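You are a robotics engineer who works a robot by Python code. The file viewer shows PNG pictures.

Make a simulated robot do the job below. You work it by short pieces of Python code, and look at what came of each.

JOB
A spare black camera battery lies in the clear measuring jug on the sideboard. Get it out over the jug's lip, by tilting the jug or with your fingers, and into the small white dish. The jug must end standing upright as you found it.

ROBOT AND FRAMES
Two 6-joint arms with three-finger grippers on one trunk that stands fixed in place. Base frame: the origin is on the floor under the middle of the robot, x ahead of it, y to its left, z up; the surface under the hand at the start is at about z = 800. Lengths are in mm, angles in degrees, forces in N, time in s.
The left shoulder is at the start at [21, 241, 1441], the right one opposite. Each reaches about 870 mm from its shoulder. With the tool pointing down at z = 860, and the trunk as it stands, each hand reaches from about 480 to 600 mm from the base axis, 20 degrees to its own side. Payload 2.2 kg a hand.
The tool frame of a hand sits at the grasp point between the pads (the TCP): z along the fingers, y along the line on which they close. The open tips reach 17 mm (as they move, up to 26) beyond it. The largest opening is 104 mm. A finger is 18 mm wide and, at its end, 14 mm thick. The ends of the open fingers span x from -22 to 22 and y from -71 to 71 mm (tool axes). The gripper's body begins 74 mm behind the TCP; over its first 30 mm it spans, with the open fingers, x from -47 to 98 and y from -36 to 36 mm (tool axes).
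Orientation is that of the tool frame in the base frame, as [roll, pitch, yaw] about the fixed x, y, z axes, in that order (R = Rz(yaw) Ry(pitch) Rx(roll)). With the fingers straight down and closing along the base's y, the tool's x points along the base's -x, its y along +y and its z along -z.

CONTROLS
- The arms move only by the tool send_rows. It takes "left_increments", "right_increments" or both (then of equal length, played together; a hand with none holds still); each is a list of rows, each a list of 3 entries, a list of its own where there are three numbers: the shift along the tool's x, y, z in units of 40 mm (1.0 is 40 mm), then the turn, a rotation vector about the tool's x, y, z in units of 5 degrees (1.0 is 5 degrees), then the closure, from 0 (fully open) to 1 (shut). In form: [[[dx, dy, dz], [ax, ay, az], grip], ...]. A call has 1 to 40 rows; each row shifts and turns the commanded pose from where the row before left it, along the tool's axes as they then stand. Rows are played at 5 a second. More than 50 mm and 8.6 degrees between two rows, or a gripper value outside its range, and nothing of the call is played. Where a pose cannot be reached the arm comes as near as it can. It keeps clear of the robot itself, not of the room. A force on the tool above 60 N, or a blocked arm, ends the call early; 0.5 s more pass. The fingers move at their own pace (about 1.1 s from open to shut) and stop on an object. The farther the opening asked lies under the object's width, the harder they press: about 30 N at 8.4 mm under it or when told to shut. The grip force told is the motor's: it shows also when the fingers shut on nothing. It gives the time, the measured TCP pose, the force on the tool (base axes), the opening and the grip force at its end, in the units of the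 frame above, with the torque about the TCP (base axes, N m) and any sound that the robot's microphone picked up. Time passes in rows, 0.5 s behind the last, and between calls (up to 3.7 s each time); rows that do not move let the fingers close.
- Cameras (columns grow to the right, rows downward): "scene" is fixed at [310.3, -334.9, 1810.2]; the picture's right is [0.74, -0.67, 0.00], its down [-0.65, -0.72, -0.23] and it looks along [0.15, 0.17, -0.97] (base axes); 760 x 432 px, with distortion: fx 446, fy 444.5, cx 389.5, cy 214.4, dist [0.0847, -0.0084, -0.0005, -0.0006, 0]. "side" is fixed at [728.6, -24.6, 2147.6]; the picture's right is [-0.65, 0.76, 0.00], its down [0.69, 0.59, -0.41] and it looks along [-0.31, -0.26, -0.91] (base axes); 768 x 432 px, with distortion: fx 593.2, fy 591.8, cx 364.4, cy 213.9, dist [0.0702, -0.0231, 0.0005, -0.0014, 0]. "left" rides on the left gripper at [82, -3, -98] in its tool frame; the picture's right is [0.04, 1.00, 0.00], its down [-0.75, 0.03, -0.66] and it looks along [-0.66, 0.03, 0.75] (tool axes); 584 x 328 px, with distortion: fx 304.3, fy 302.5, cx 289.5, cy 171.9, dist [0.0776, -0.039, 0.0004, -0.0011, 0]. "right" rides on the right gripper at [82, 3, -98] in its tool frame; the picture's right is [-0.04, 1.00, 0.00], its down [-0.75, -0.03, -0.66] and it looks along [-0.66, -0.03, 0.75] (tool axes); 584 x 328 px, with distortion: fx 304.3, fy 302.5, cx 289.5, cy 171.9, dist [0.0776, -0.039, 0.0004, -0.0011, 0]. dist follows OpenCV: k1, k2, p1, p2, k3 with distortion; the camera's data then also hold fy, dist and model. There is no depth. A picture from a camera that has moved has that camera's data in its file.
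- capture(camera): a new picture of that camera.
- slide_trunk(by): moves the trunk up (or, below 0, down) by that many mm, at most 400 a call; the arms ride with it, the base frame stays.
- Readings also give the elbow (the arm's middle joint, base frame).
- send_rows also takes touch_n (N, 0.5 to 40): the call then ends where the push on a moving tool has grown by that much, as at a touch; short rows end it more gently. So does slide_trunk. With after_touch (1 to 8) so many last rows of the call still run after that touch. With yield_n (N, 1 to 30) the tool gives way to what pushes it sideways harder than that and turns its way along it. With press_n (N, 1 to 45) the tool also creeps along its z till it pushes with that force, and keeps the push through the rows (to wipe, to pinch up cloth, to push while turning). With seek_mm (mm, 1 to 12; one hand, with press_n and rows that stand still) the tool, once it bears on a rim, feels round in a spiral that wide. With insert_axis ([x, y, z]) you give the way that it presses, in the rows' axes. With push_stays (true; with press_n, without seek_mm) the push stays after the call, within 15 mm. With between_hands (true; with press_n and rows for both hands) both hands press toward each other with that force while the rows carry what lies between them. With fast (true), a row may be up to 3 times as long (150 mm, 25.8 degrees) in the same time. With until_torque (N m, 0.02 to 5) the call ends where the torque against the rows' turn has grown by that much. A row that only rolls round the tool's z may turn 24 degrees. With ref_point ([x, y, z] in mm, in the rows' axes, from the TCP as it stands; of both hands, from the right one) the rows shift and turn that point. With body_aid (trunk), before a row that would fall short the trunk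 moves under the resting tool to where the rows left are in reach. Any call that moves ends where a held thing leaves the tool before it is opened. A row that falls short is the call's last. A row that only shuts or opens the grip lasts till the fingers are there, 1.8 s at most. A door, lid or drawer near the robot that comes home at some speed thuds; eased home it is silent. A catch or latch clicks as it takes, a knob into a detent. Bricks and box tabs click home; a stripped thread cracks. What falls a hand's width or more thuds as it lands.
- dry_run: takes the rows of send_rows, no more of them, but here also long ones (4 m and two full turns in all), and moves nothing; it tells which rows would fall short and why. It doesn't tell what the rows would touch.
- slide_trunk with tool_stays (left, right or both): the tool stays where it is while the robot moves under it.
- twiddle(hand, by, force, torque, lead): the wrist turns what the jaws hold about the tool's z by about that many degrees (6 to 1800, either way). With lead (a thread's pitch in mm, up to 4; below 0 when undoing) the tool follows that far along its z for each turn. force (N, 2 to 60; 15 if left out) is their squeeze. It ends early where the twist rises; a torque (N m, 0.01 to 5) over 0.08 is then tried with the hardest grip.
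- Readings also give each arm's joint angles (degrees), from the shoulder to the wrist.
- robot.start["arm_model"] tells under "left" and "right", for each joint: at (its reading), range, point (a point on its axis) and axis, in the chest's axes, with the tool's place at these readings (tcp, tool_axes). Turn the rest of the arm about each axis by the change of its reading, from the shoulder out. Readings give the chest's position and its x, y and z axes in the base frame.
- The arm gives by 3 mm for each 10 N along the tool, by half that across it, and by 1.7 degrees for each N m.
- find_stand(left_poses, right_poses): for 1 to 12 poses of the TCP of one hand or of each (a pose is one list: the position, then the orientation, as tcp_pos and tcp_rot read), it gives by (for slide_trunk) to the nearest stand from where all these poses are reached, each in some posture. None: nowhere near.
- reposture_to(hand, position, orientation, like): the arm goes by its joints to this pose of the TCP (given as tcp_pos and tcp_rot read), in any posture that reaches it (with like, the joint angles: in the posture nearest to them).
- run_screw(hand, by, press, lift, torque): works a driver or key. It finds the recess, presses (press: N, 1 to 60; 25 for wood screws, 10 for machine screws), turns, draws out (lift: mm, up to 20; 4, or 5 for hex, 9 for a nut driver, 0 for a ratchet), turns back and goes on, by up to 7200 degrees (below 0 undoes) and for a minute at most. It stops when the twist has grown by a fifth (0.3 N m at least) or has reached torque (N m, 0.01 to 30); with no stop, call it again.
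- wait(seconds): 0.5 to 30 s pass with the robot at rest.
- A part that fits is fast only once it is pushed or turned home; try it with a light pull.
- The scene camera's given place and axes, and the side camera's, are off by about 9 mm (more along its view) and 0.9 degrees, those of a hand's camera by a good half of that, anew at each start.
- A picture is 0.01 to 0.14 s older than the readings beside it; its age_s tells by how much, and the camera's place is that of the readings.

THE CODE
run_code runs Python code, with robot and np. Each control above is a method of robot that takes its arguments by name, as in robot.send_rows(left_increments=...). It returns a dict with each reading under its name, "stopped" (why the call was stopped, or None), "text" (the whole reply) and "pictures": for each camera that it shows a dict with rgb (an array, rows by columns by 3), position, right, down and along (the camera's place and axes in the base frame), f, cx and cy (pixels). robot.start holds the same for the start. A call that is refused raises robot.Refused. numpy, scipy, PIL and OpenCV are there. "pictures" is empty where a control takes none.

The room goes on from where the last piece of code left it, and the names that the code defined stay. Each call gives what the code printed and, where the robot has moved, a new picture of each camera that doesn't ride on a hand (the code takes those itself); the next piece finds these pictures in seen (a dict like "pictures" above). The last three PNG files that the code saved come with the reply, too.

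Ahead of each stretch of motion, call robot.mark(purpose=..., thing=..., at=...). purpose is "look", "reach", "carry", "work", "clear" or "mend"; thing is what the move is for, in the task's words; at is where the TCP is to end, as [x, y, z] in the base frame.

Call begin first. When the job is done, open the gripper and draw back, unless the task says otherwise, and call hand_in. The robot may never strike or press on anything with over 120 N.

Request:
begin()

```text
The code runs in /workdir/runs/start0.
time_s: 0.0
left_tcp_pos: [500.0, 242.3, 979.0]
left_tcp_rot: [-180.0, 0.0, -179.8]
left_wrist_force: [0.2, 0.6, -0.3]
left_wrist_torque: [0.0, -0.02, -0.01]
left_gripper_width: 104.2
left_finger_force: 0.0
left_joint angles: [23.9, 0.0, 0.0, 81.3, 0.0, -105.0, 0.1]
left_elbow: [186.3, 242.8, 1135.4]
right_tcp_pos: [397.5, -486.0, 1148.3]
right_tcp_rot: [-180.0, 0.0, -179.9]
right_wrist_force: [0.6, 0.0, 1.0]
right_wrist_torque: [-0.01, -0.01, 0.03]
right_gripper_width: 104.1
right_finger_force: 0.1
right_joint angles: [-38.0, 124.6, 0.0, 103.8, 113.9, -45.1, 16.0]
right_elbow: [164.5, -523.5, 1576.4]
trunk travel left (down, up): [-633.0, 109.0]
chest position: [1.2, -0.2, 1441.4]
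chest axes: [[1.0, 0.0004, -0.0028], [-0.0004, 1.0, 0.0001], [0.0028, -0.0001, 1.0]]
at 0 s; pictures: scene, side
```

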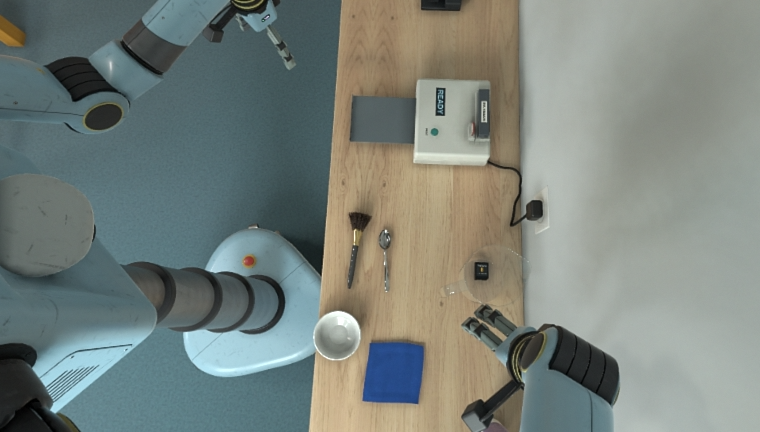

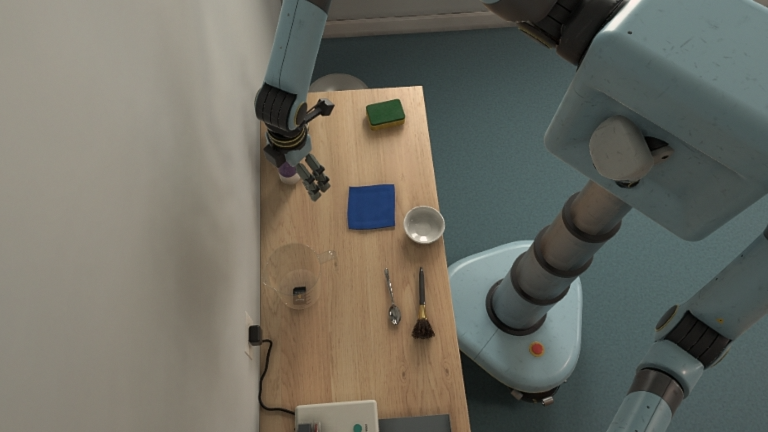

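```python
import cv2, json
from PIL import Image
print({k:v for k,v in robot.start.items() if k not in ('pictures','text')})
P={}
for c in ['scene','side','right','left']:
    r=robot.capture(camera=c)
    P[c]=r['pictures'][c]
    print(c,{k:v for k,v in P[c].items() if k!='rgb'})
def crop(p,box,s,name):
    im=Image.fromarray(p['rgb']).crop(box)
    im=im.resize((im.width*s,im.height*s),Image.BICUBIC); im.save(name)
crop(P['scene'],(420,220,560,340),8,'a.png')
crop(P['side'],(240,220,360,330),8,'b.png')
crop(P['right'],(0,0,584,328),2,'c.png')
```

```text
{'stopped': None, 'time_s': 0.0, 'left_tcp_pos': [500.0, 242.3, 979.0], 'left_tcp_rot': [-180.0, 0.0, -179.8], 'left_wrist_force': [0.2, 0.6, -0.3], 'left_wrist_torque': [0.0, -0.02, -0.01], 'left_gripper_width': 104.2, 'left_finger_force': 0.0, 'left_joint angles': [23.9, 0.0, 0.0, 81.3, 0.0, -105.0, 0.1], 'left_elbow': [186.3, 242.8, 1135.4], 'right_tcp_pos': [397.5, -486.0, 1148.3], 'right_tcp_rot': [-180.0, 0.0, -179.9], 'right_wrist_force': [0.6, 0.0, 1.0], 'right_wrist_torque': [-0.01, -0.01, 0.03], 'right_gripper_width': 104.1, 'right_finger_force': 0.1, 'right_joint angles': [-38.0, 124.6, 0.0, 103.8, 113.9, -45.1, 16.0], 'right_elbow': [164.5, -523.5, 1576.4], 'trunk travel left (down, up)': [-633.0, 109.0], 'chest position': [1.2, -0.2, 1441.4], 'chest axes': [[1.0, 0.0004, -0.0028], [-0.0004, 1.0, 0.0001], [0.0028, -0.0001, 1.0]], 'arm_model': {'left': {'at': [23.87, 0.03, 0.0, 81.25, 0.05, -104.99, 0.07], 'range': [[-66.0, 170.0], [-23.0, 147.0], [0.0, 0.0], [2.0, 144.0], [-164.0, 164.0], [-115.0, 115.0], [-172.0, 172.0]], 'point': [[19.5, 170.4, 0.2], [19.5, 241.4, 0.2], [61.2, 241.4, -93.9], [186.3, 241.5, -301.2], [292.1, 241.6, -304.1], [500.0, 241.6, -247.9], [500.2, 241.6, -302.9]], 'axis': [[0.0, -1.0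, 0.0001], [0.9143, 0.0001, 0.405], [0.0, 0.0, 0.0], [0.0002, -1.0, -0.0004], [-0.9653, -0.0001, -0.2612], [0.0, -1.0, 0.0004], [-0.0027, 0.0004, 1.0]], 'slides': [False, False, False, False, False, False, False], 'tcp': [500.6, 241.5, -460.0], 'tool_axes': [[-1.0, -0.0013, -0.0027], [-0.0013, 1.0, -0.0004], [0.0027, -0.0004, -1.0]]}, 'right': {'at': [-37.96, 124.63, 0.0, 103.8, 113.89, -45.08, 16.05], 'range': [[-66.0, 170.0], [-23.0, 147.0], [0.0, 0.0], [2.0, 144.0], [-164.0, 164.0], [-115.0, 115.0], [-172.0, 172.0]], 'point': [[19.5, -170.0, 0.3], [19.5, -241.0, 0.3], [55.5, -325.7, 46.4], [163.4, -523.4, 135.4], [248.6, -527.8, 72.8], [395.7, -485.5, -78.8], [395.8, -485.5, -133.8]], 'axis': [[0.0, -1.0, 0.0001], [-0.7886, 0.0001, 0.6149], [0.0, 0.0, 0.0], [0.5059, 0.5684, 0.6488], [0.6825, 0.1962, -0.7041], [0.2774, -0.9608, 0.0012], [0.0031, -0.0004, -1.0]], 'slides': [False, False, False, False, False, False, False], 'tcp': [396.3, -485.6, -291.0], 'tool_axes': [[-1.0, -0.001, -0.0031], [-0.001, 1.0, -0.0004], [0.0031, -0.0004, -1.0]]}}}
scene {'position': array([ 310.3, -334.9, 1810.2]), 'right': array([ 0.7416, -0.6708,  0.    ]), 'down': array([-0.6533, -0.7223, -0.2268]), 'along': array([ 0.1522,  0.1682, -0.9739]), 'f': 446.0, 'cx': 389.5, 'cy': 214.4, 'fy': 444.5, 'dist': array([ 0.0847, -0.0084, -0.0005, -0.0006,  0.    ]), 'model': 'radial', 'age_s': 0.105}
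side {'position': array([ 728.6,  -24.6, 2147.6]), 'right': array([-0.6499,  0.7601,  0.    ]), 'down': array([ 0.6947,  0.594 , -0.4056]), 'along': array([-0.3082, -0.2636, -0.9141]), 'f': 593.2, 'cx': 364.4, 'cy': 213.9, 'fy': 591.8, 'dist': array([ 0.0702, -0.0231,  0.0005, -0.0014,  0.    ]), 'model': 'radial', 'age_s': 0.127}
right {'position': array([ 314.6, -481.8, 1246.5]), 'right': array([3.940e-02, 9.993e-01, 1.000e-04]), 'down': array([ 0.7534, -0.0298,  0.6569]), 'along': array([ 0.6564, -0.0258, -0.7541]), 'f': 304.3, 'cx': 289.5, 'cy': 171.9, 'fy': 302.5, 'dist': array([ 0.0776, -0.039 ,  0.0004, -0.0011,  0.    ]), 'model': 'radial', 'age_s': 0.098}
left {'position': array([ 418.3,  239.2, 1075.4]), 'right': array([-4.090e-02,  9.991e-01,  1.000e-04]), 'down': array([0.7531, 0.0308, 0.6572]), 'along': array([ 0.6566,  0.027 , -0.7537]), 'f': 304.3, 'cx': 289.5, 'cy': 171.9, 'fy': 302.5, 'dist': array([ 0.0776, -0.039 ,  0.0004, -0.0011,  0.    ]), 'model': 'radial', 'age_s': 0.101}
at 0 s; pictures: a.png, b.png, c.png
```

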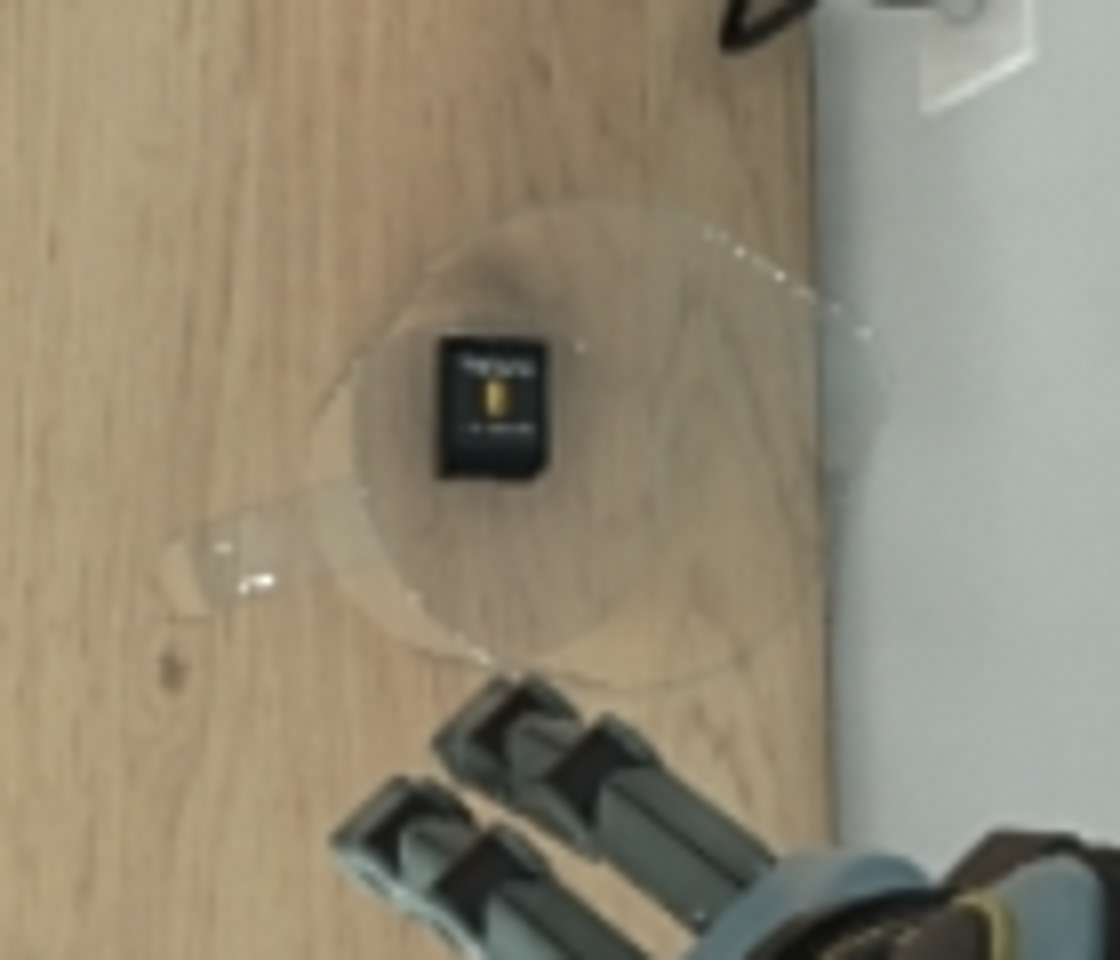

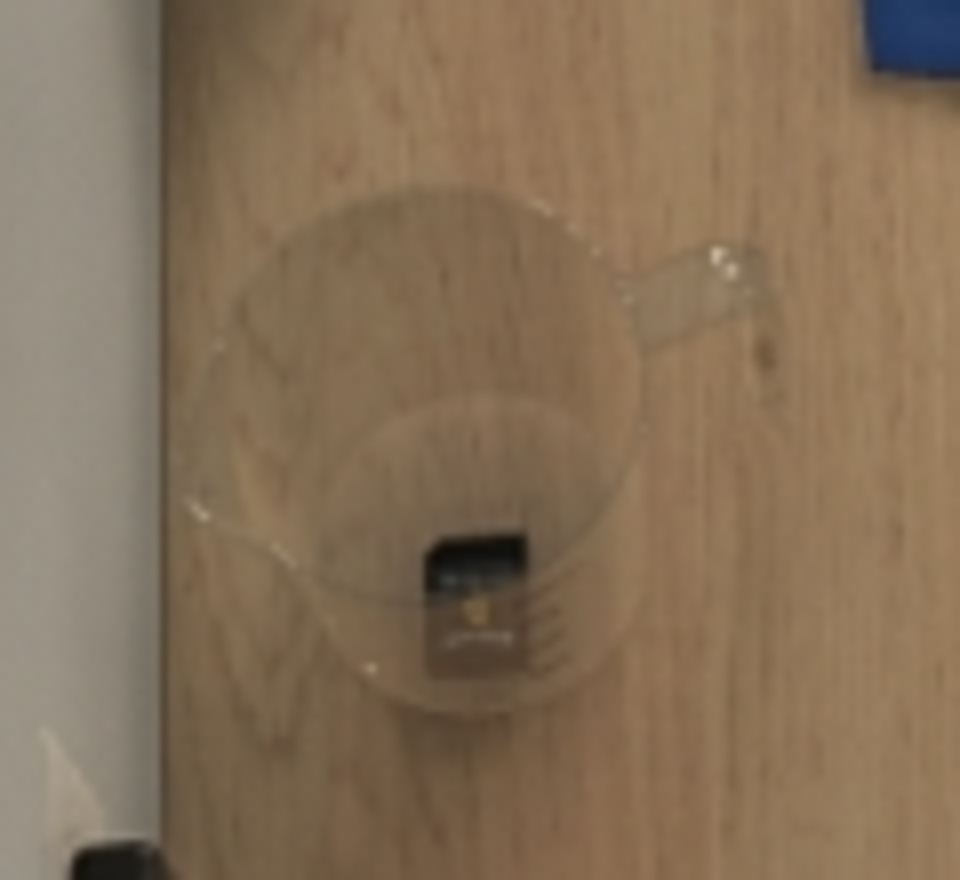

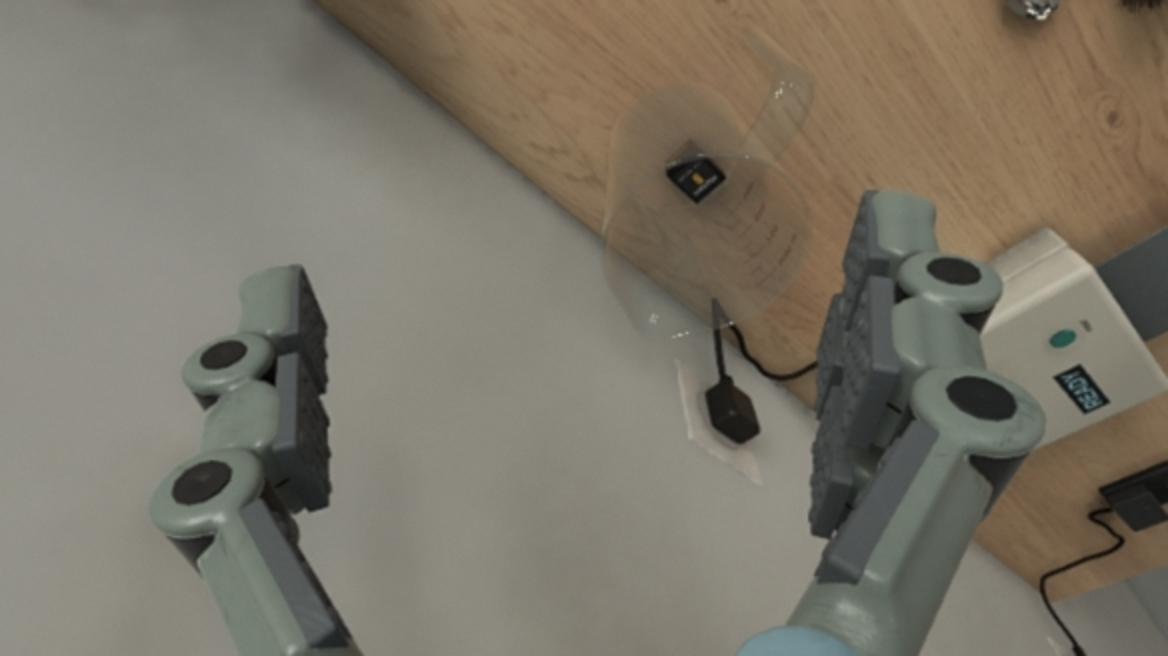

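```python
from scipy.spatial.transform import Rotation as Rot
from scipy.optimize import least_squares
def camR(p): return np.array([p['right'],p['down'],p['along']],float)
def K(p): return np.array([[p['f'],0,p['cx']],[0,p['fy'],p['cy']],[0,0,1]],float)
def ray(p,uv):
    x=cv2.undistortPoints(np.array([[uv]],float),K(p),np.array(p['dist'],float))[0,0]
    d=camR(p).T@np.array([x[0],x[1],1]); return np.array(p['position'],float),d/np.linalg.norm(d)
def onz(p,uv,z):
    o,d=ray(p,uv); return o+d*(z-o[2])/d[2]
def proj(p,X):
    X=np.atleast_2d(np.array(X,float)); Xc=(X-p['position'])@camR(p).T
    return cv2.projectPoints(Xc,np.zeros(3),np.zeros(3),K(p),np.array(p['dist'],float))[0][:,0]
def tri(obs):
    A=np.zeros((3,3));b=np.zeros(3)
    for p,uv in obs:
        o,d=ray(p,uv);M=np.eye(3)-np.outer(d,d);A+=M;b+=M@o
    X=np.linalg.solve(A,b)
    return X.round(1),[ (proj(p,X)[0]-uv).round(1).tolist() for p,uv in obs]
def avg(c,n=8):
    ps=[robot.capture(camera=c)['pictures'][c] for i in range(n)]
    p=dict(ps[0]); p['f32']=np.mean([q['rgb'].astype(np.float32) for q in ps],0); p['rgb']=p['f32'].round().astype(np.uint8)
    return p
for c in ['scene','side','right']:
    P[c]=avg(c)
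def crop2(p,box,s,name,enh=True,grid=10,pts=None,lo=2,hi=98):
    a=p.get('f32',p['rgb']).astype(np.float32)[box[1]:box[3],box[0]:box[2]]
    a=cv2.resize(a,None,fx=s,fy=s,interpolation=cv2.INTER_CUBIC)
    if enh:
        l=np.percentile(a,lo,axis=(0,1));h=np.percentile(a,hi,axis=(0,1)); a=(a-l)/(h-l)*255
    a=np.clip(a,0,255).astype(np.uint8).copy()
    if grid:
        for u in range((box[0]//grid+1)*grid,box[2],grid):
            x=int((u-box[0]+.5)*s); cv2.line(a,(x,0),(x,8),(255,0,0),1); cv2.putText(a,str(u),(x-12,20),0,0.4,(255,0,0),1)
        for v in range((box[1]//grid+1)*grid,box[3],grid):
            y=int((v-box[1]+.5)*s); cv2.line(a,(0,y),(8,y),(255,0,0),1); cv2.putText(a,str(v),(10,y+4),0,0.4,(255,0,0),1)
    if pts is not None:
        for X,col in pts:
            for uv in proj(p,X):
                if abs(uv).max()<5000: cv2.circle(a,(int(round((uv[0]-box[0]+.5)*s-.5)),int(round((uv[1]-box[1]+.5)*s-.5))),1,col,-1)
    Image.fromarray(a).save(name)
S,D,Rc=P['scene'],P['side'],P['right']
def cp(box,s,xy): return (box[0]+(xy[0]+.5)/s-.5, box[1]+(xy[1]+.5)/s-.5)
bs=(420,220);bd=(240,220);br=(0,0)
print('bat',tri([(S,cp(bs,8,(495,398))),(D,cp(bd,8,(477,610))),(Rc,cp(br,2,(698,179)))]))
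print('knot',tri([(S,cp(bs,8,(172,670))),(D,cp(bd,8,(766,353)))]))
print('button',tri([(S,(434.5,132)),(D,(357,428)),(Rc,cp(br,2,(1062,338)))]))
print('dish',tri([(S,(337,335)),(D,(424,224))]))
crop2(S,(430,235,540,315),10,'a.png',lo=8,hi=99)
crop2(D,(250,230,350,320),10,'b.png',lo=4,hi=99)
crop2(Rc,(285,0,425,185),6,'c.png',lo=4,hi=99)
```

```text
bat (array([ 534.8, -394.7,  798.8]), [[-0.2, 0.8], [-1.3, 0.3], [1.8, -0.4]])
knot (array([ 417. , -386.3,  787.5]), [[-0.9, -0.3], [-0.9, -0.1]])
button (array([666.2, -96.5, 853.6]), [[0.4, 0.7], [0.4, 0.5], [0.4, 0.4]])
dish (array([ 202.3, -283.6,  805.2]), [[-0.5, -0.1], [-0.5, 0.1]])
at 0 s; pictures: a.png, b.png, c.png
```

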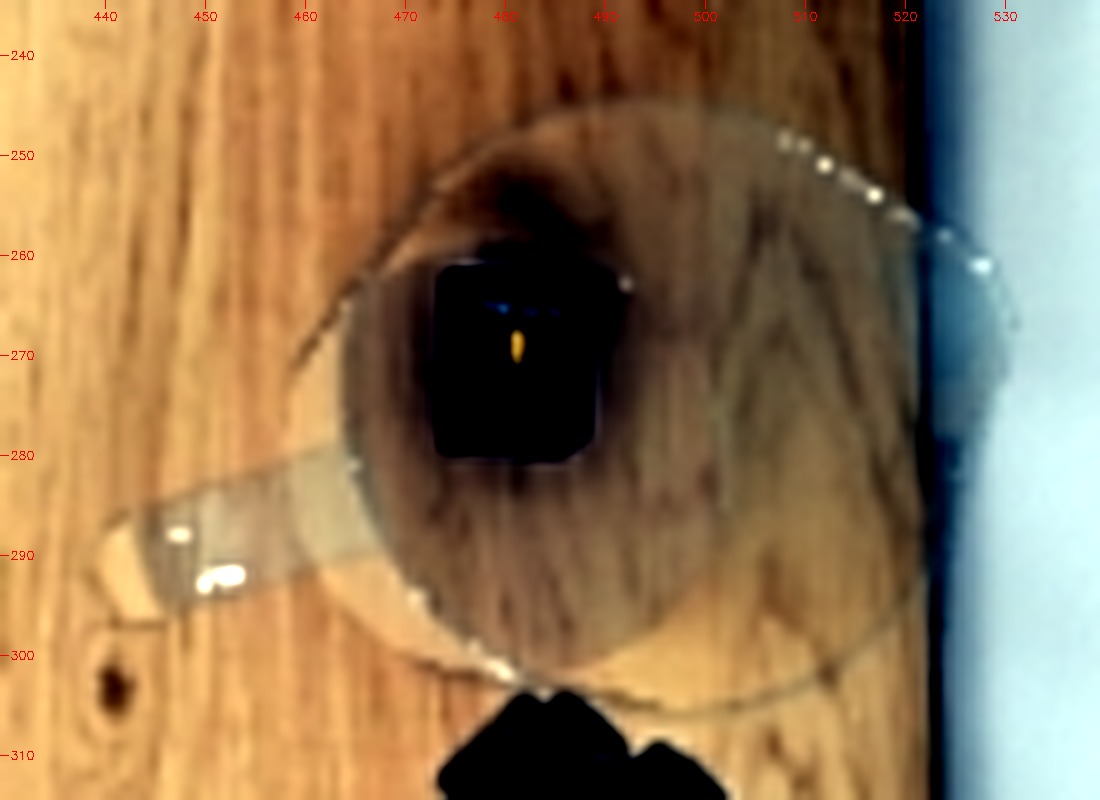

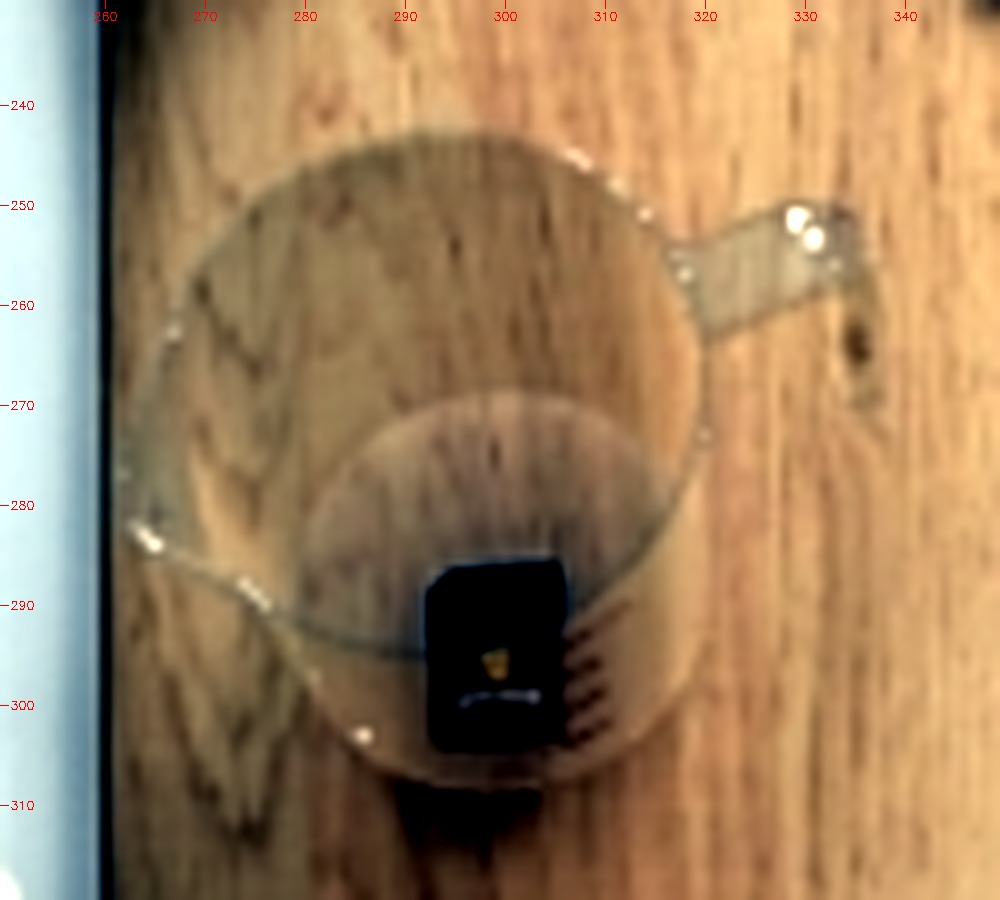

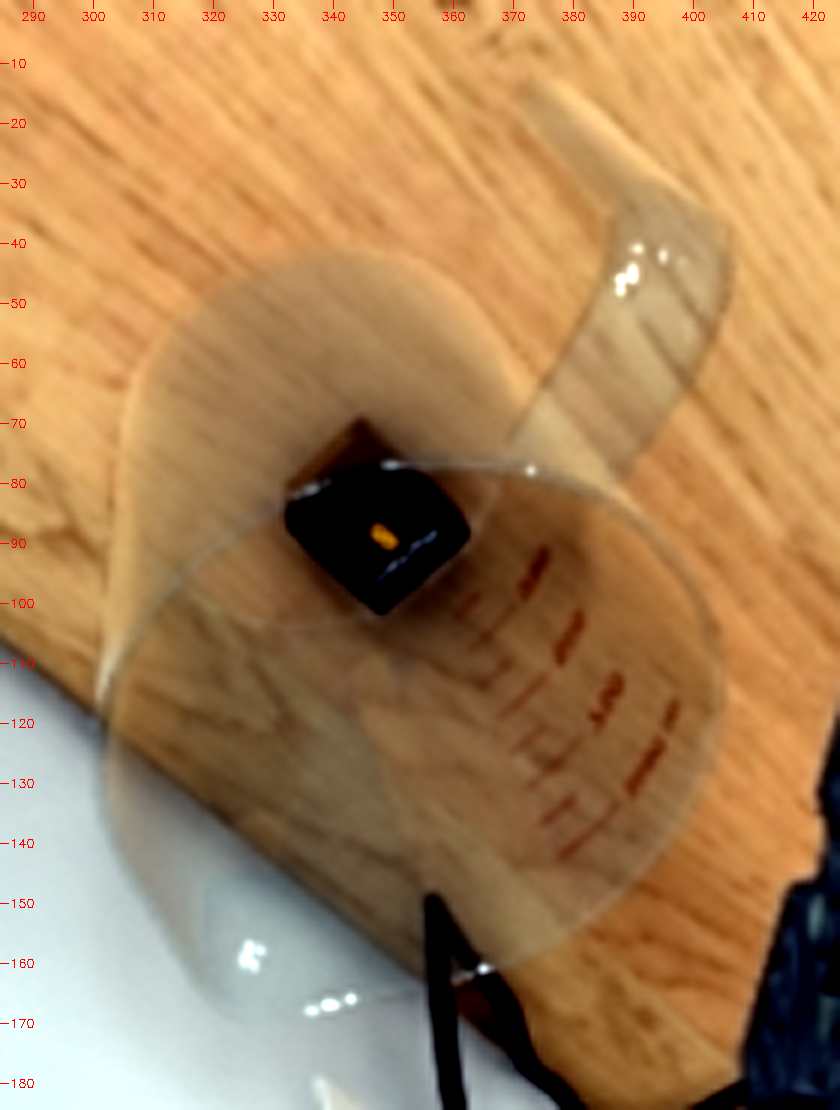

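```python
P['left']=avg('left'); Lc=P['left']
crop2(S,(295,180,560,432),4,'a.png',enh=False,grid=20)
crop2(D,(230,70,480,432),3,'b.png',enh=False,grid=20)
crop2(Lc,(0,0,584,328),2,'c.png',enh=False,grid=20)
```

```text
at 0 s; pictures: a.png, b.png, c.png
```

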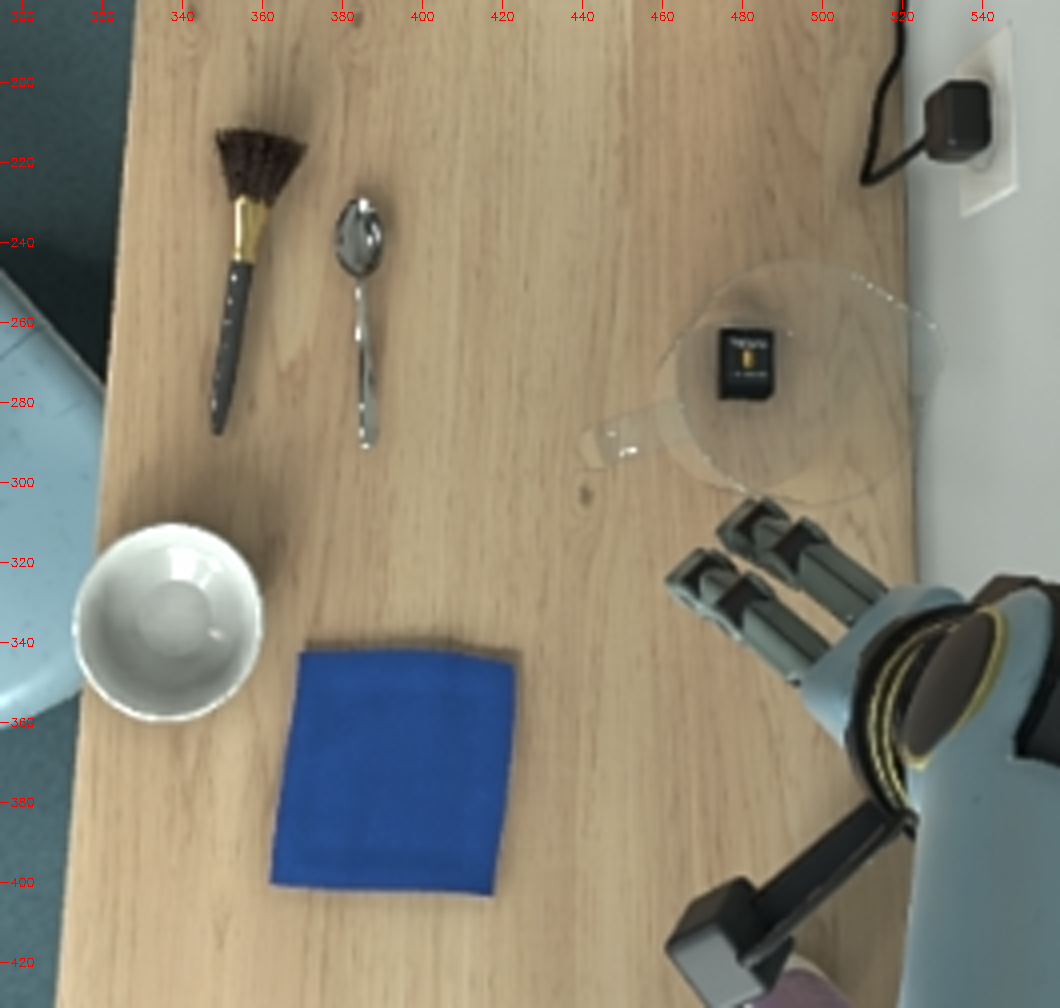

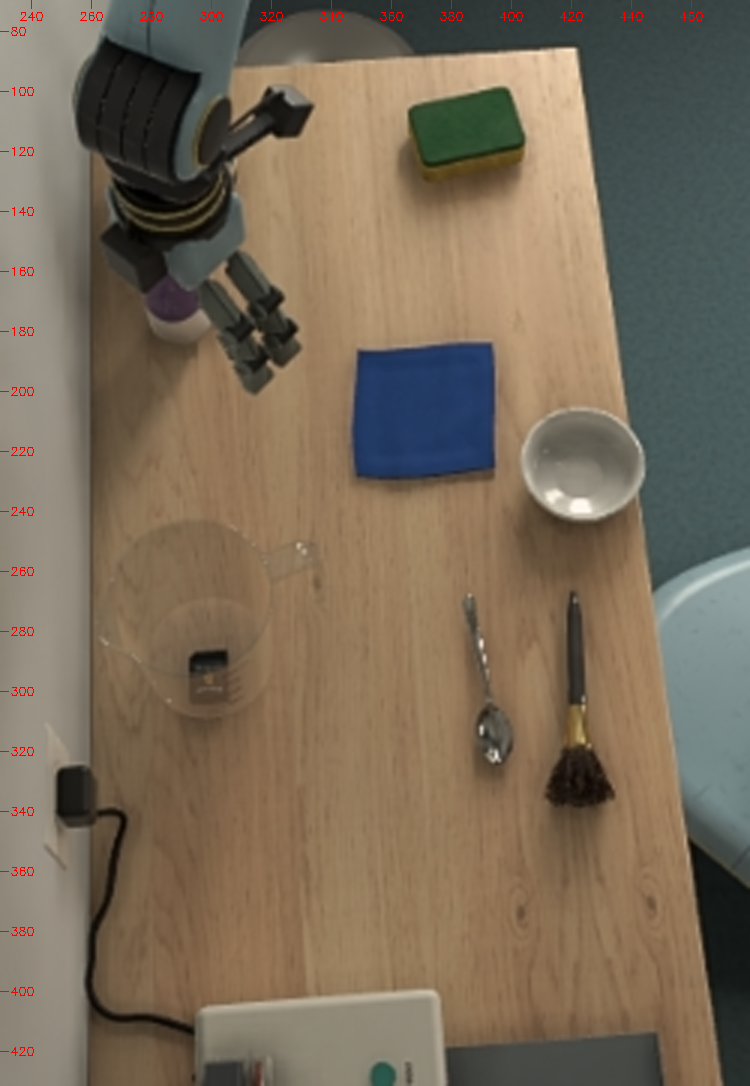

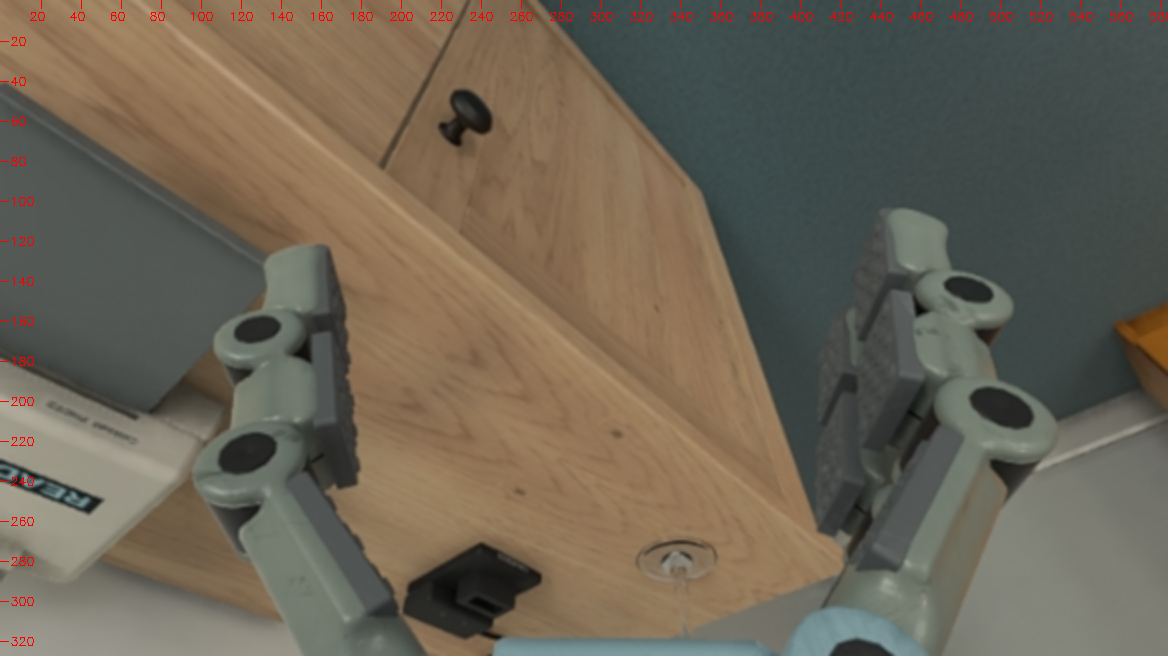

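```python
U=np.array([0.7416,-0.6708,0]);V=np.array([0.6708,0.7416,0]);Z=np.array([0,0,1.])
def rect(p,z,u0=280,u1=780,v0=-400,v1=800,res=1.0):
    uu,vv=np.meshgrid(np.arange(u0,u1,res),np.arange(v1,v0,-res))
    X=uu[...,None]*U+vv[...,None]*V+z*Z
    Xf=X.reshape(-1,3)
    Xc=(Xf-p['position'])@camR(p).T
    uv=proj(p,Xf); bad=(Xc[:,2]<1)|(np.hypot(Xc[:,0],Xc[:,1])>1.25*Xc[:,2]); uv[bad]=-100
    uv=uv.reshape(uu.shape+(2,)).astype(np.float32)
    return cv2.remap(p.get('f32',p['rgb']).astype(np.float32),uv[...,0],uv[...,1],cv2.INTER_CUBIC),X
ims=[rect(p,790)[0] for p in (S,D,Rc,Lc)]
Image.fromarray(np.clip((np.hstack(ims)-90)*2.2,0,255).astype(np.uint8)).save('a.png')
```

```text
at 0 s; pictures: a.png
```

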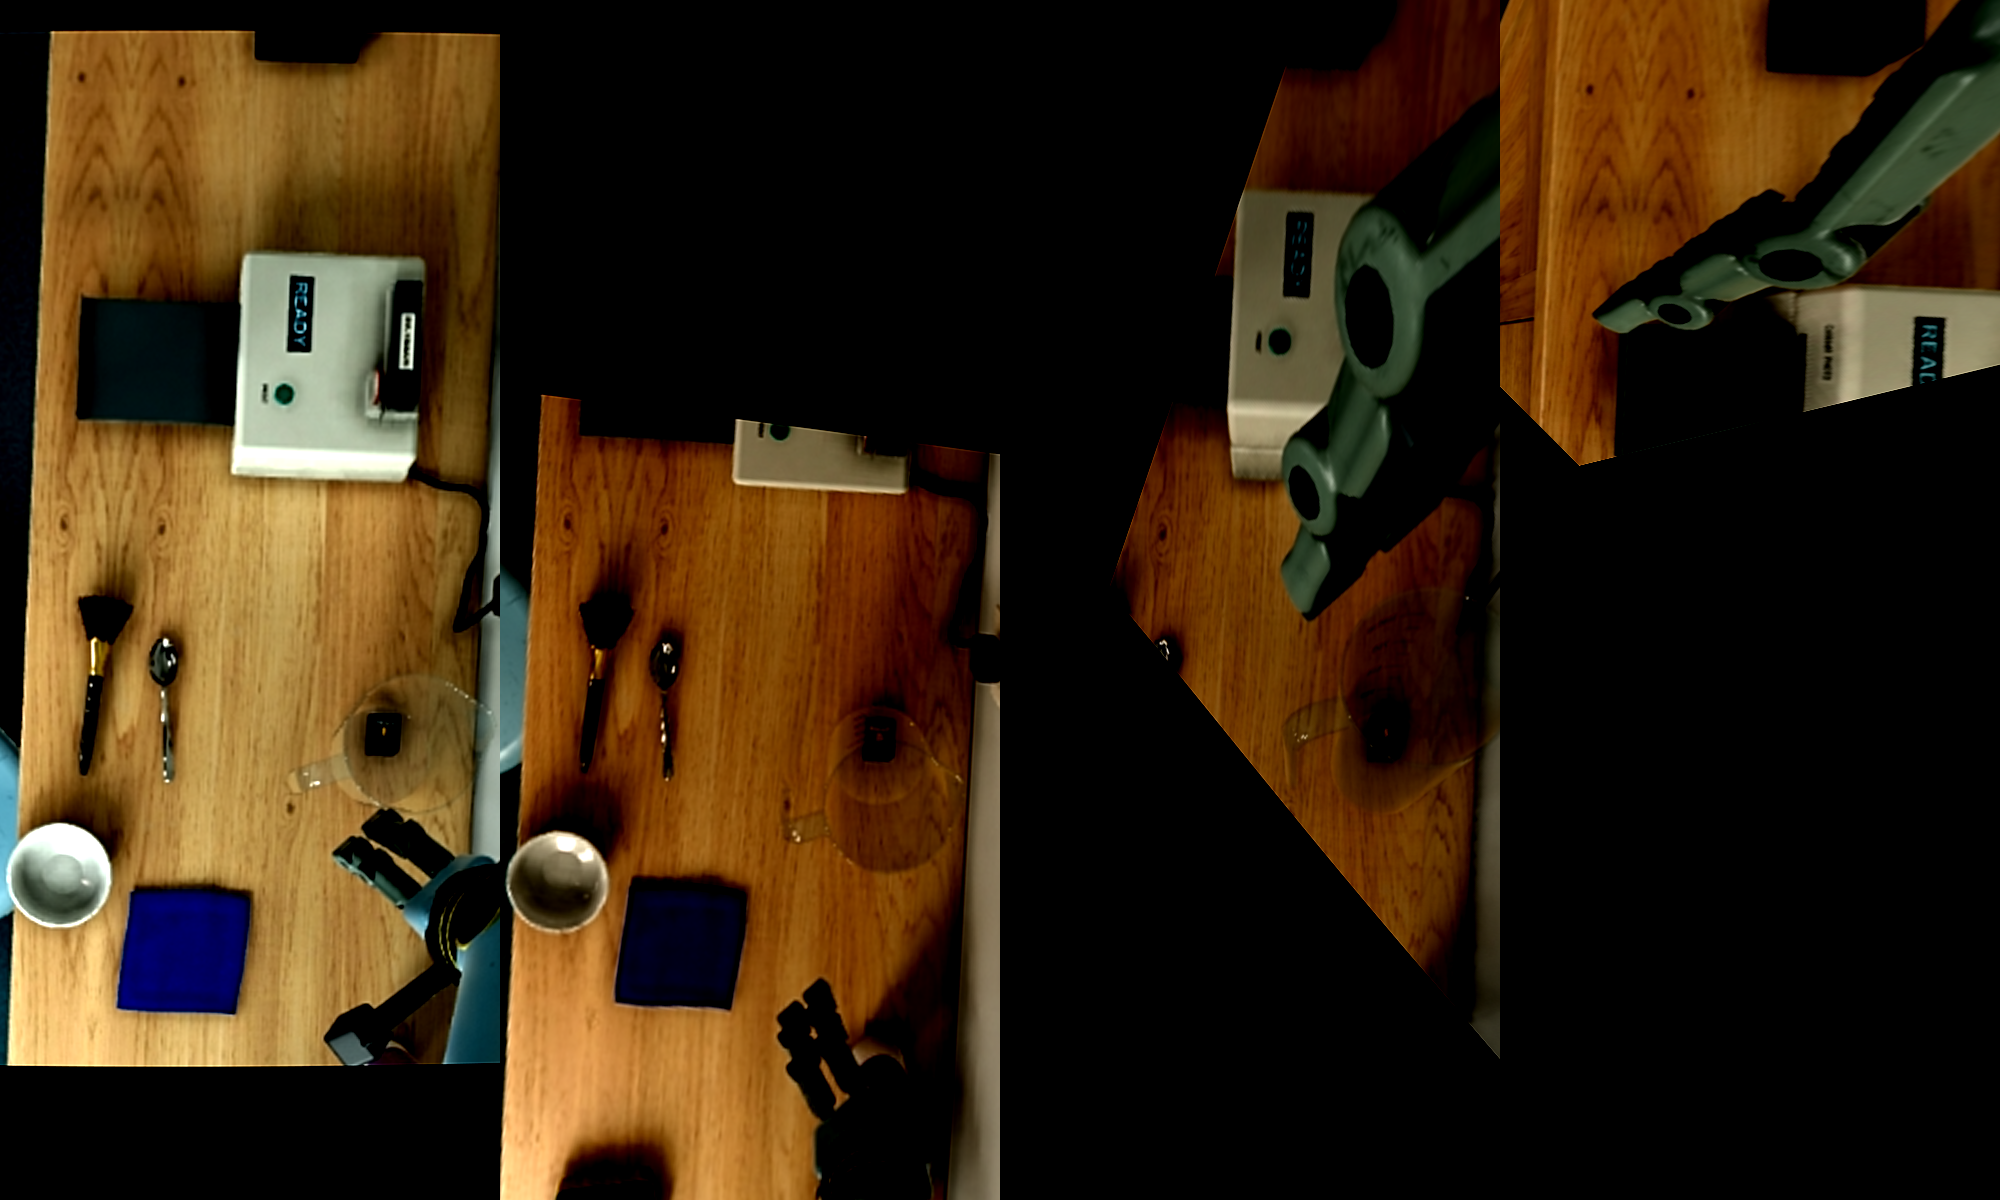

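```python
def hp(a,s1=1.3,s2=7):
    g=np.log(np.clip(a.mean(2),5,None)); return (cv2.GaussianBlur(g,(0,0),s1)-cv2.GaussianBlur(g,(0,0),s2)).astype(np.float32)
def wood(a):
    r,g,b=a[...,0],a[...,1],a[...,2]
    m=((r>g*1.03)&(g>b*1.15)&(r>80)).astype(np.uint8)
    return cv2.erode(m,np.ones((17,17),np.uint8))
def match(pa,pb,z,h=22,sr=16,step=22,th=0.6,**kw):
    A,X=rect(pa,z,**kw);B,_=rect(pb,z,**kw)
    a,b=hp(A),hp(B);ma,mb=wood(A),wood(B);out=[]
    for y in range(h+sr,a.shape[0]-h-sr,step):
        for x in range(h+sr,a.shape[1]-h-sr,step):
            if ma[y-h:y+h+1,x-h:x+h+1].min()==0 or mb[y-h:y+h+1,x-h:x+h+1].min()==0: continue
            r=cv2.matchTemplate(b[y-h-sr:y+h+sr+1,x-h-sr:x+h+sr+1],a[y-h:y+h+1,x-h:x+h+1],cv2.TM_CCOEFF_NORMED)
            _,mx,_,(i,j)=cv2.minMaxLoc(r)
            if mx<th or i in(0,2*sr) or j in (0,2*sr): continue
            cx_=r[j,i-1]-2*r[j,i]+r[j,i+1];cy_=r[j-1,i]-2*r[j,i]+r[j+1,i]
            if -cy_<0.008: continue
            dx=i-sr+.5*(r[j,i-1]-r[j,i+1])/cx_;dy=j-sr+.5*(r[j-1,i]-r[j+1,i])/cy_
            out.append((proj(pa,X[y,x])[0],proj(pb,X[y,x]+dx*U-dy*V)[0],x,y,dx,dy,mx))
    return out
M={}
for a,b in [('scene','side'),('scene','right'),('side','right'),('scene','left')]:
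    M[a,b]=match(P[a],P[b],790,sr=20 if b=='left' else 16)
    print(a,b,len(M[a,b]),np.round([m[2:] for m in M[a,b]][::max(1,len(M[a,b])//8)],1).tolist())
crop2(S,(450,295,530,365),12,'a.png',enh=False)
crop2(D,(280,140,340,210),12,'b.png',enh=False)
crop2(S,(220,0,310,80),12,'c.png',enh=False)
```

```text
scene side 168 [[82.0, 478.0, 4.1, 0.1, 1.0], [280.0, 522.0, 1.0, 2.1, 0.9], [148.0, 566.0, 2.2, -0.4, 0.9], [346.0, 588.0, 0.0, 1.3, 0.9], [368.0, 632.0, -1.3, 0.7, 0.9], [390.0, 676.0, -1.8, 1.9, 0.7], [126.0, 764.0, 0.4, -4.1, 0.9], [214.0, 852.0, -1.7, -5.2, 0.9]]
scene right 56 [[412.0, 82.0, 5.2, 5.6, 1.0], [324.0, 126.0, 4.5, 4.6, 0.9], [192.0, 478.0, 1.3, 5.8, 0.9], [214.0, 544.0, 1.2, 5.6, 0.9], [192.0, 588.0, 0.4, 6.2, 0.9], [236.0, 632.0, 0.6, 6.1, 0.9], [324.0, 654.0, 0.9, 6.9, 0.8], [258.0, 698.0, 0.7, 5.8, 0.8]]
side right 50 [[192.0, 478.0, -1.6, 4.4, 0.9], [192.0, 544.0, -1.2, 5.4, 0.9], [236.0, 566.0, -0.2, 5.4, 0.9], [214.0, 610.0, -0.2, 6.3, 0.9], [412.0, 632.0, 4.1, 6.4, 0.7], [346.0, 654.0, 1.7, 6.7, 0.6], [412.0, 676.0, 4.0, 6.8, 0.7], [390.0, 808.0, 4.3, 11.3, 0.7], [434.0, 830.0, 5.6, 11.0, 0.8]]
scene left 57 [[86.0, 64.0, 8.3, 12.2, 0.8], [86.0, 86.0, 8.2, 12.2, 1.0], [86.0, 108.0, 8.1, 12.1, 1.0], [240.0, 108.0, 9.9, 12.3, 0.9], [174.0, 130.0, 8.7, 12.2, 1.0], [108.0, 152.0, 7.9, 11.6, 1.0], [108.0, 174.0, 7.9, 11.5, 1.0], [130.0, 196.0, 8.1, 11.7, 1.0], [108.0, 240.0, 7.7, 8.0, 0.6]]
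at 0 s; pictures: a.png, b.png, c.png
```

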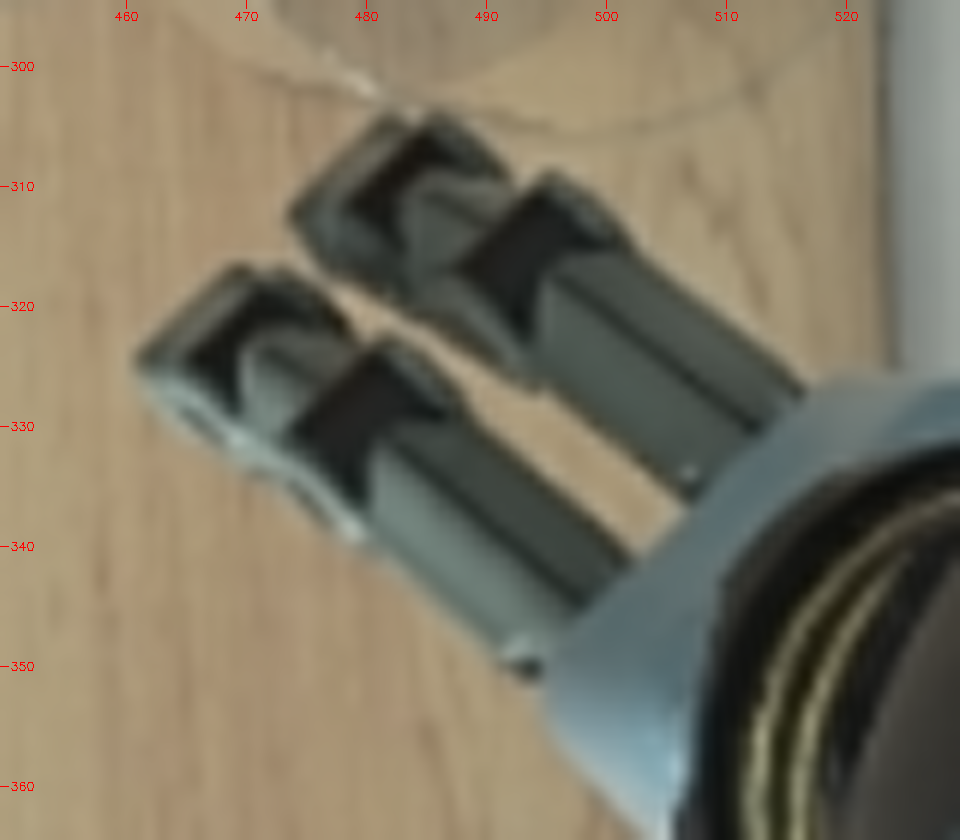

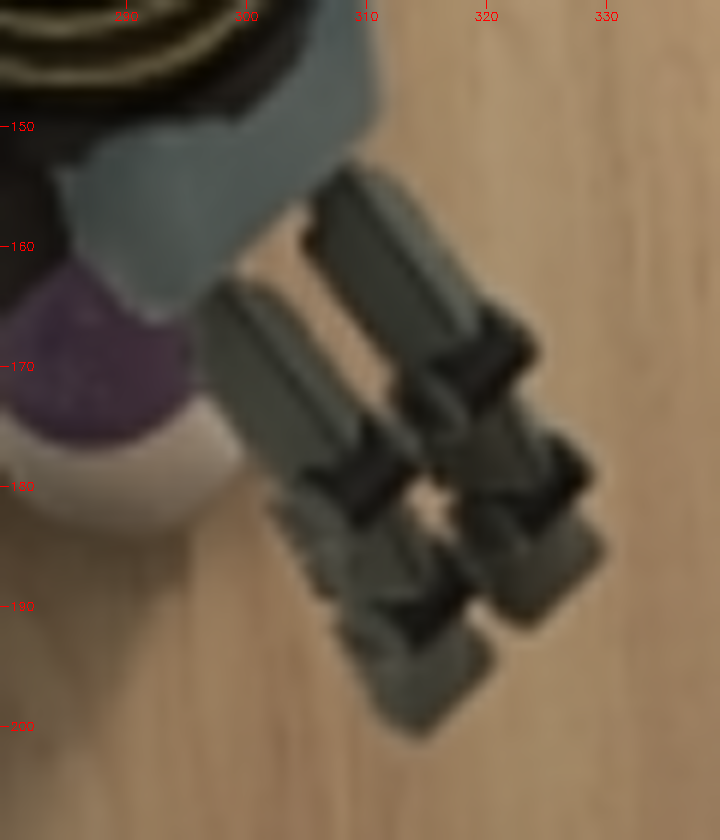

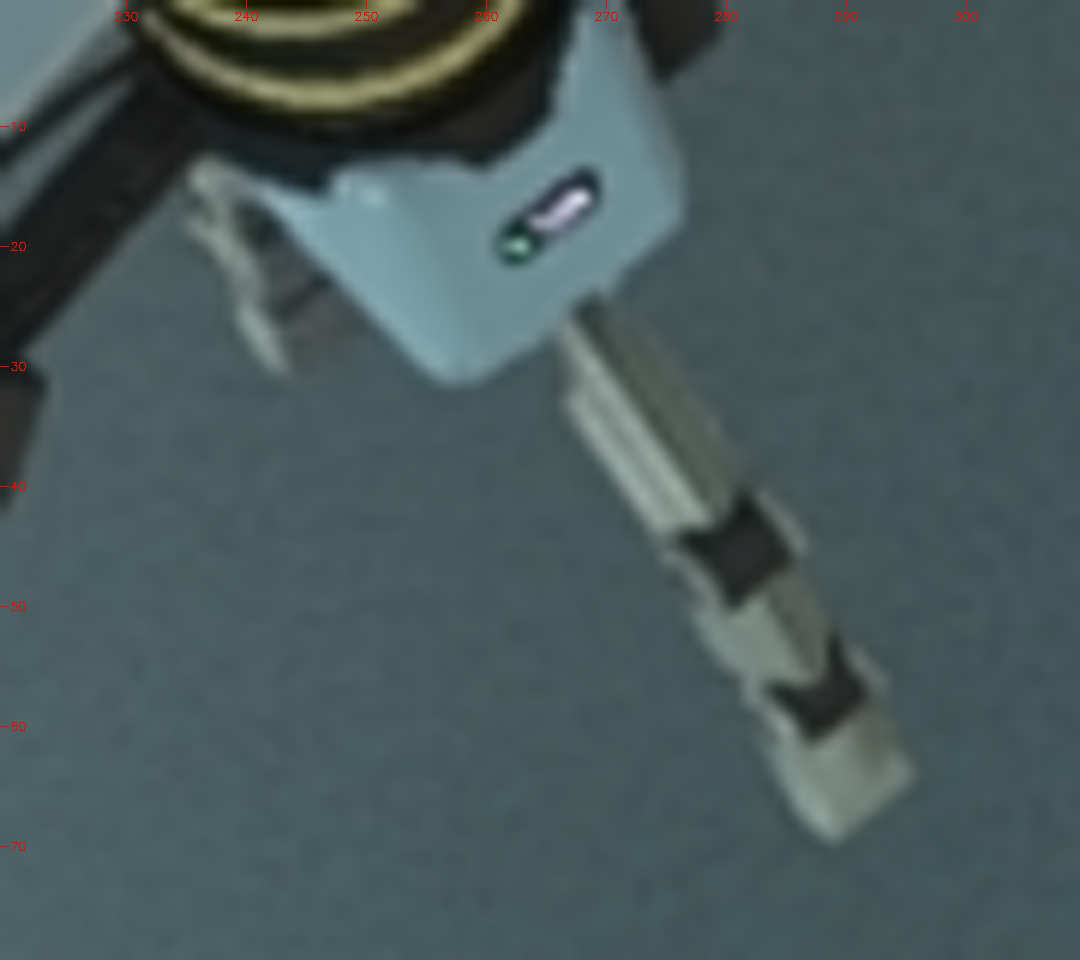

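```python
names=['scene','side','right','left']
def adj(p,d):
    q=dict(p);Rm=Rot.from_rotvec(np.radians(d[3:6])).as_matrix()
    C=camR(p); u_,s_,vt=np.linalg.svd(C); C=u_@vt
    q['position']=np.array(p['position'])+C.T@d[:3]
    C2=Rm@C; q['right'],q['down'],q['along']=C2
    return q
def rays(p,uv):
    x=cv2.undistortPoints(np.array(uv,float).reshape(-1,1,2),K(p),np.array(p['dist'],float))[:,0]
    d=np.c_[x,np.ones(len(x))]@camR(p); return d/np.linalg.norm(d,axis=1)[:,None]
def onzs(p,uv,z):
    d=rays(p,uv);o=np.array(p['position'],float); return o+d*((z-o[2])/d[:,2])[:,None]
known=[('side',(410.5,-420,1131.3),(317.8,198)),('side',(384.5,-420,1131.3),(326.7,188.7)),('scene',(410.5,-420,1131.3),(478,308)),('scene',(384.5,-420,1131.3),(465,320.3)),('scene',(500,176.3,962),(292.3,66.8))]
for c,X,uv in known: print(c,proj(P[c],X)[0]-uv)
free=[[('scene',(481.2,269.1)),('side',(299.1,295.8)),('right',(348.6,88.8))]]
def res(x):
    Q={n:adj(P[n],x[6*i:6*i+6]) for i,n in enumerate(names)}; z=x[24]; r=[]
    for (a,b),m in M.items():
        A=onzs(Q[a],[k[0] for k in m],z);B=onzs(Q[b],[k[1] for k in m],z)
        r+=list((A-B)@U/0.7)+list((A-B)@V/1.5)
    for c,X,uv in known: r+=list((proj(Q[c],X)[0]-uv)/1.2)
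    for i,f in enumerate(free):
        for c,uv in f: r+=list((proj(Q[c],x[25+3*i:28+3*i])[0]-uv)/0.4)
    for i,n in enumerate(names):
        k=1 if i<2 else .55
        r+=list(x[6*i:6*i+6]/(k*np.array([5,5,8,.52,.52,.52])))
    return np.array(r)
x0=np.r_[np.zeros(24),790,535,-395,800]
so=least_squares(res,x0,loss='soft_l1',f_scale=1.5); xb=so.x
print(xb[:24].reshape(4,6).round(2),xb[24:].round(1),np.sqrt(np.mean(so.fun**2)), np.sqrt(np.diag(np.linalg.inv(so.jac.T@so.jac)))[24:])
Q={n:adj(P[n],xb[6*i:6*i+6]) for i,n in enumerate(names)}; ZT=xb[24]
for c,X,uv in known: print(c,proj(Q[c],X)[0]-uv)
```

```text
side [-2.6364614  -6.94494877]
side [-2.37968217 -6.8704152 ]
scene [0.61450247 7.78684813]
scene [1.00767672 7.67551678]
scene [0.05907113 3.6244287 ]
[[  0.87   4.65  -3.22   0.33  -0.    -0.34]
 [  0.65  -0.56 -14.39  -0.64   0.16   0.32]
 [ -3.06  -1.19   0.5   -0.16  -0.15  -0.04]
 [ -1.15   0.58  -3.44  -0.2   -0.27  -0.23]] [ 793.7  526.2 -401.9  810.3] 0.3784252454498337 [3.17200007 1.48880855 1.3459493  3.42873653]
side [-0.56199889 -0.07757478]
side [-0.37133352  0.16702504]
scene [-0.01870757  0.86901503]
scene [0.50882518 0.70431632]
scene [-1.1714922  -0.49529316]
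at 0 s; pictures: none, as the robot has not moved
```

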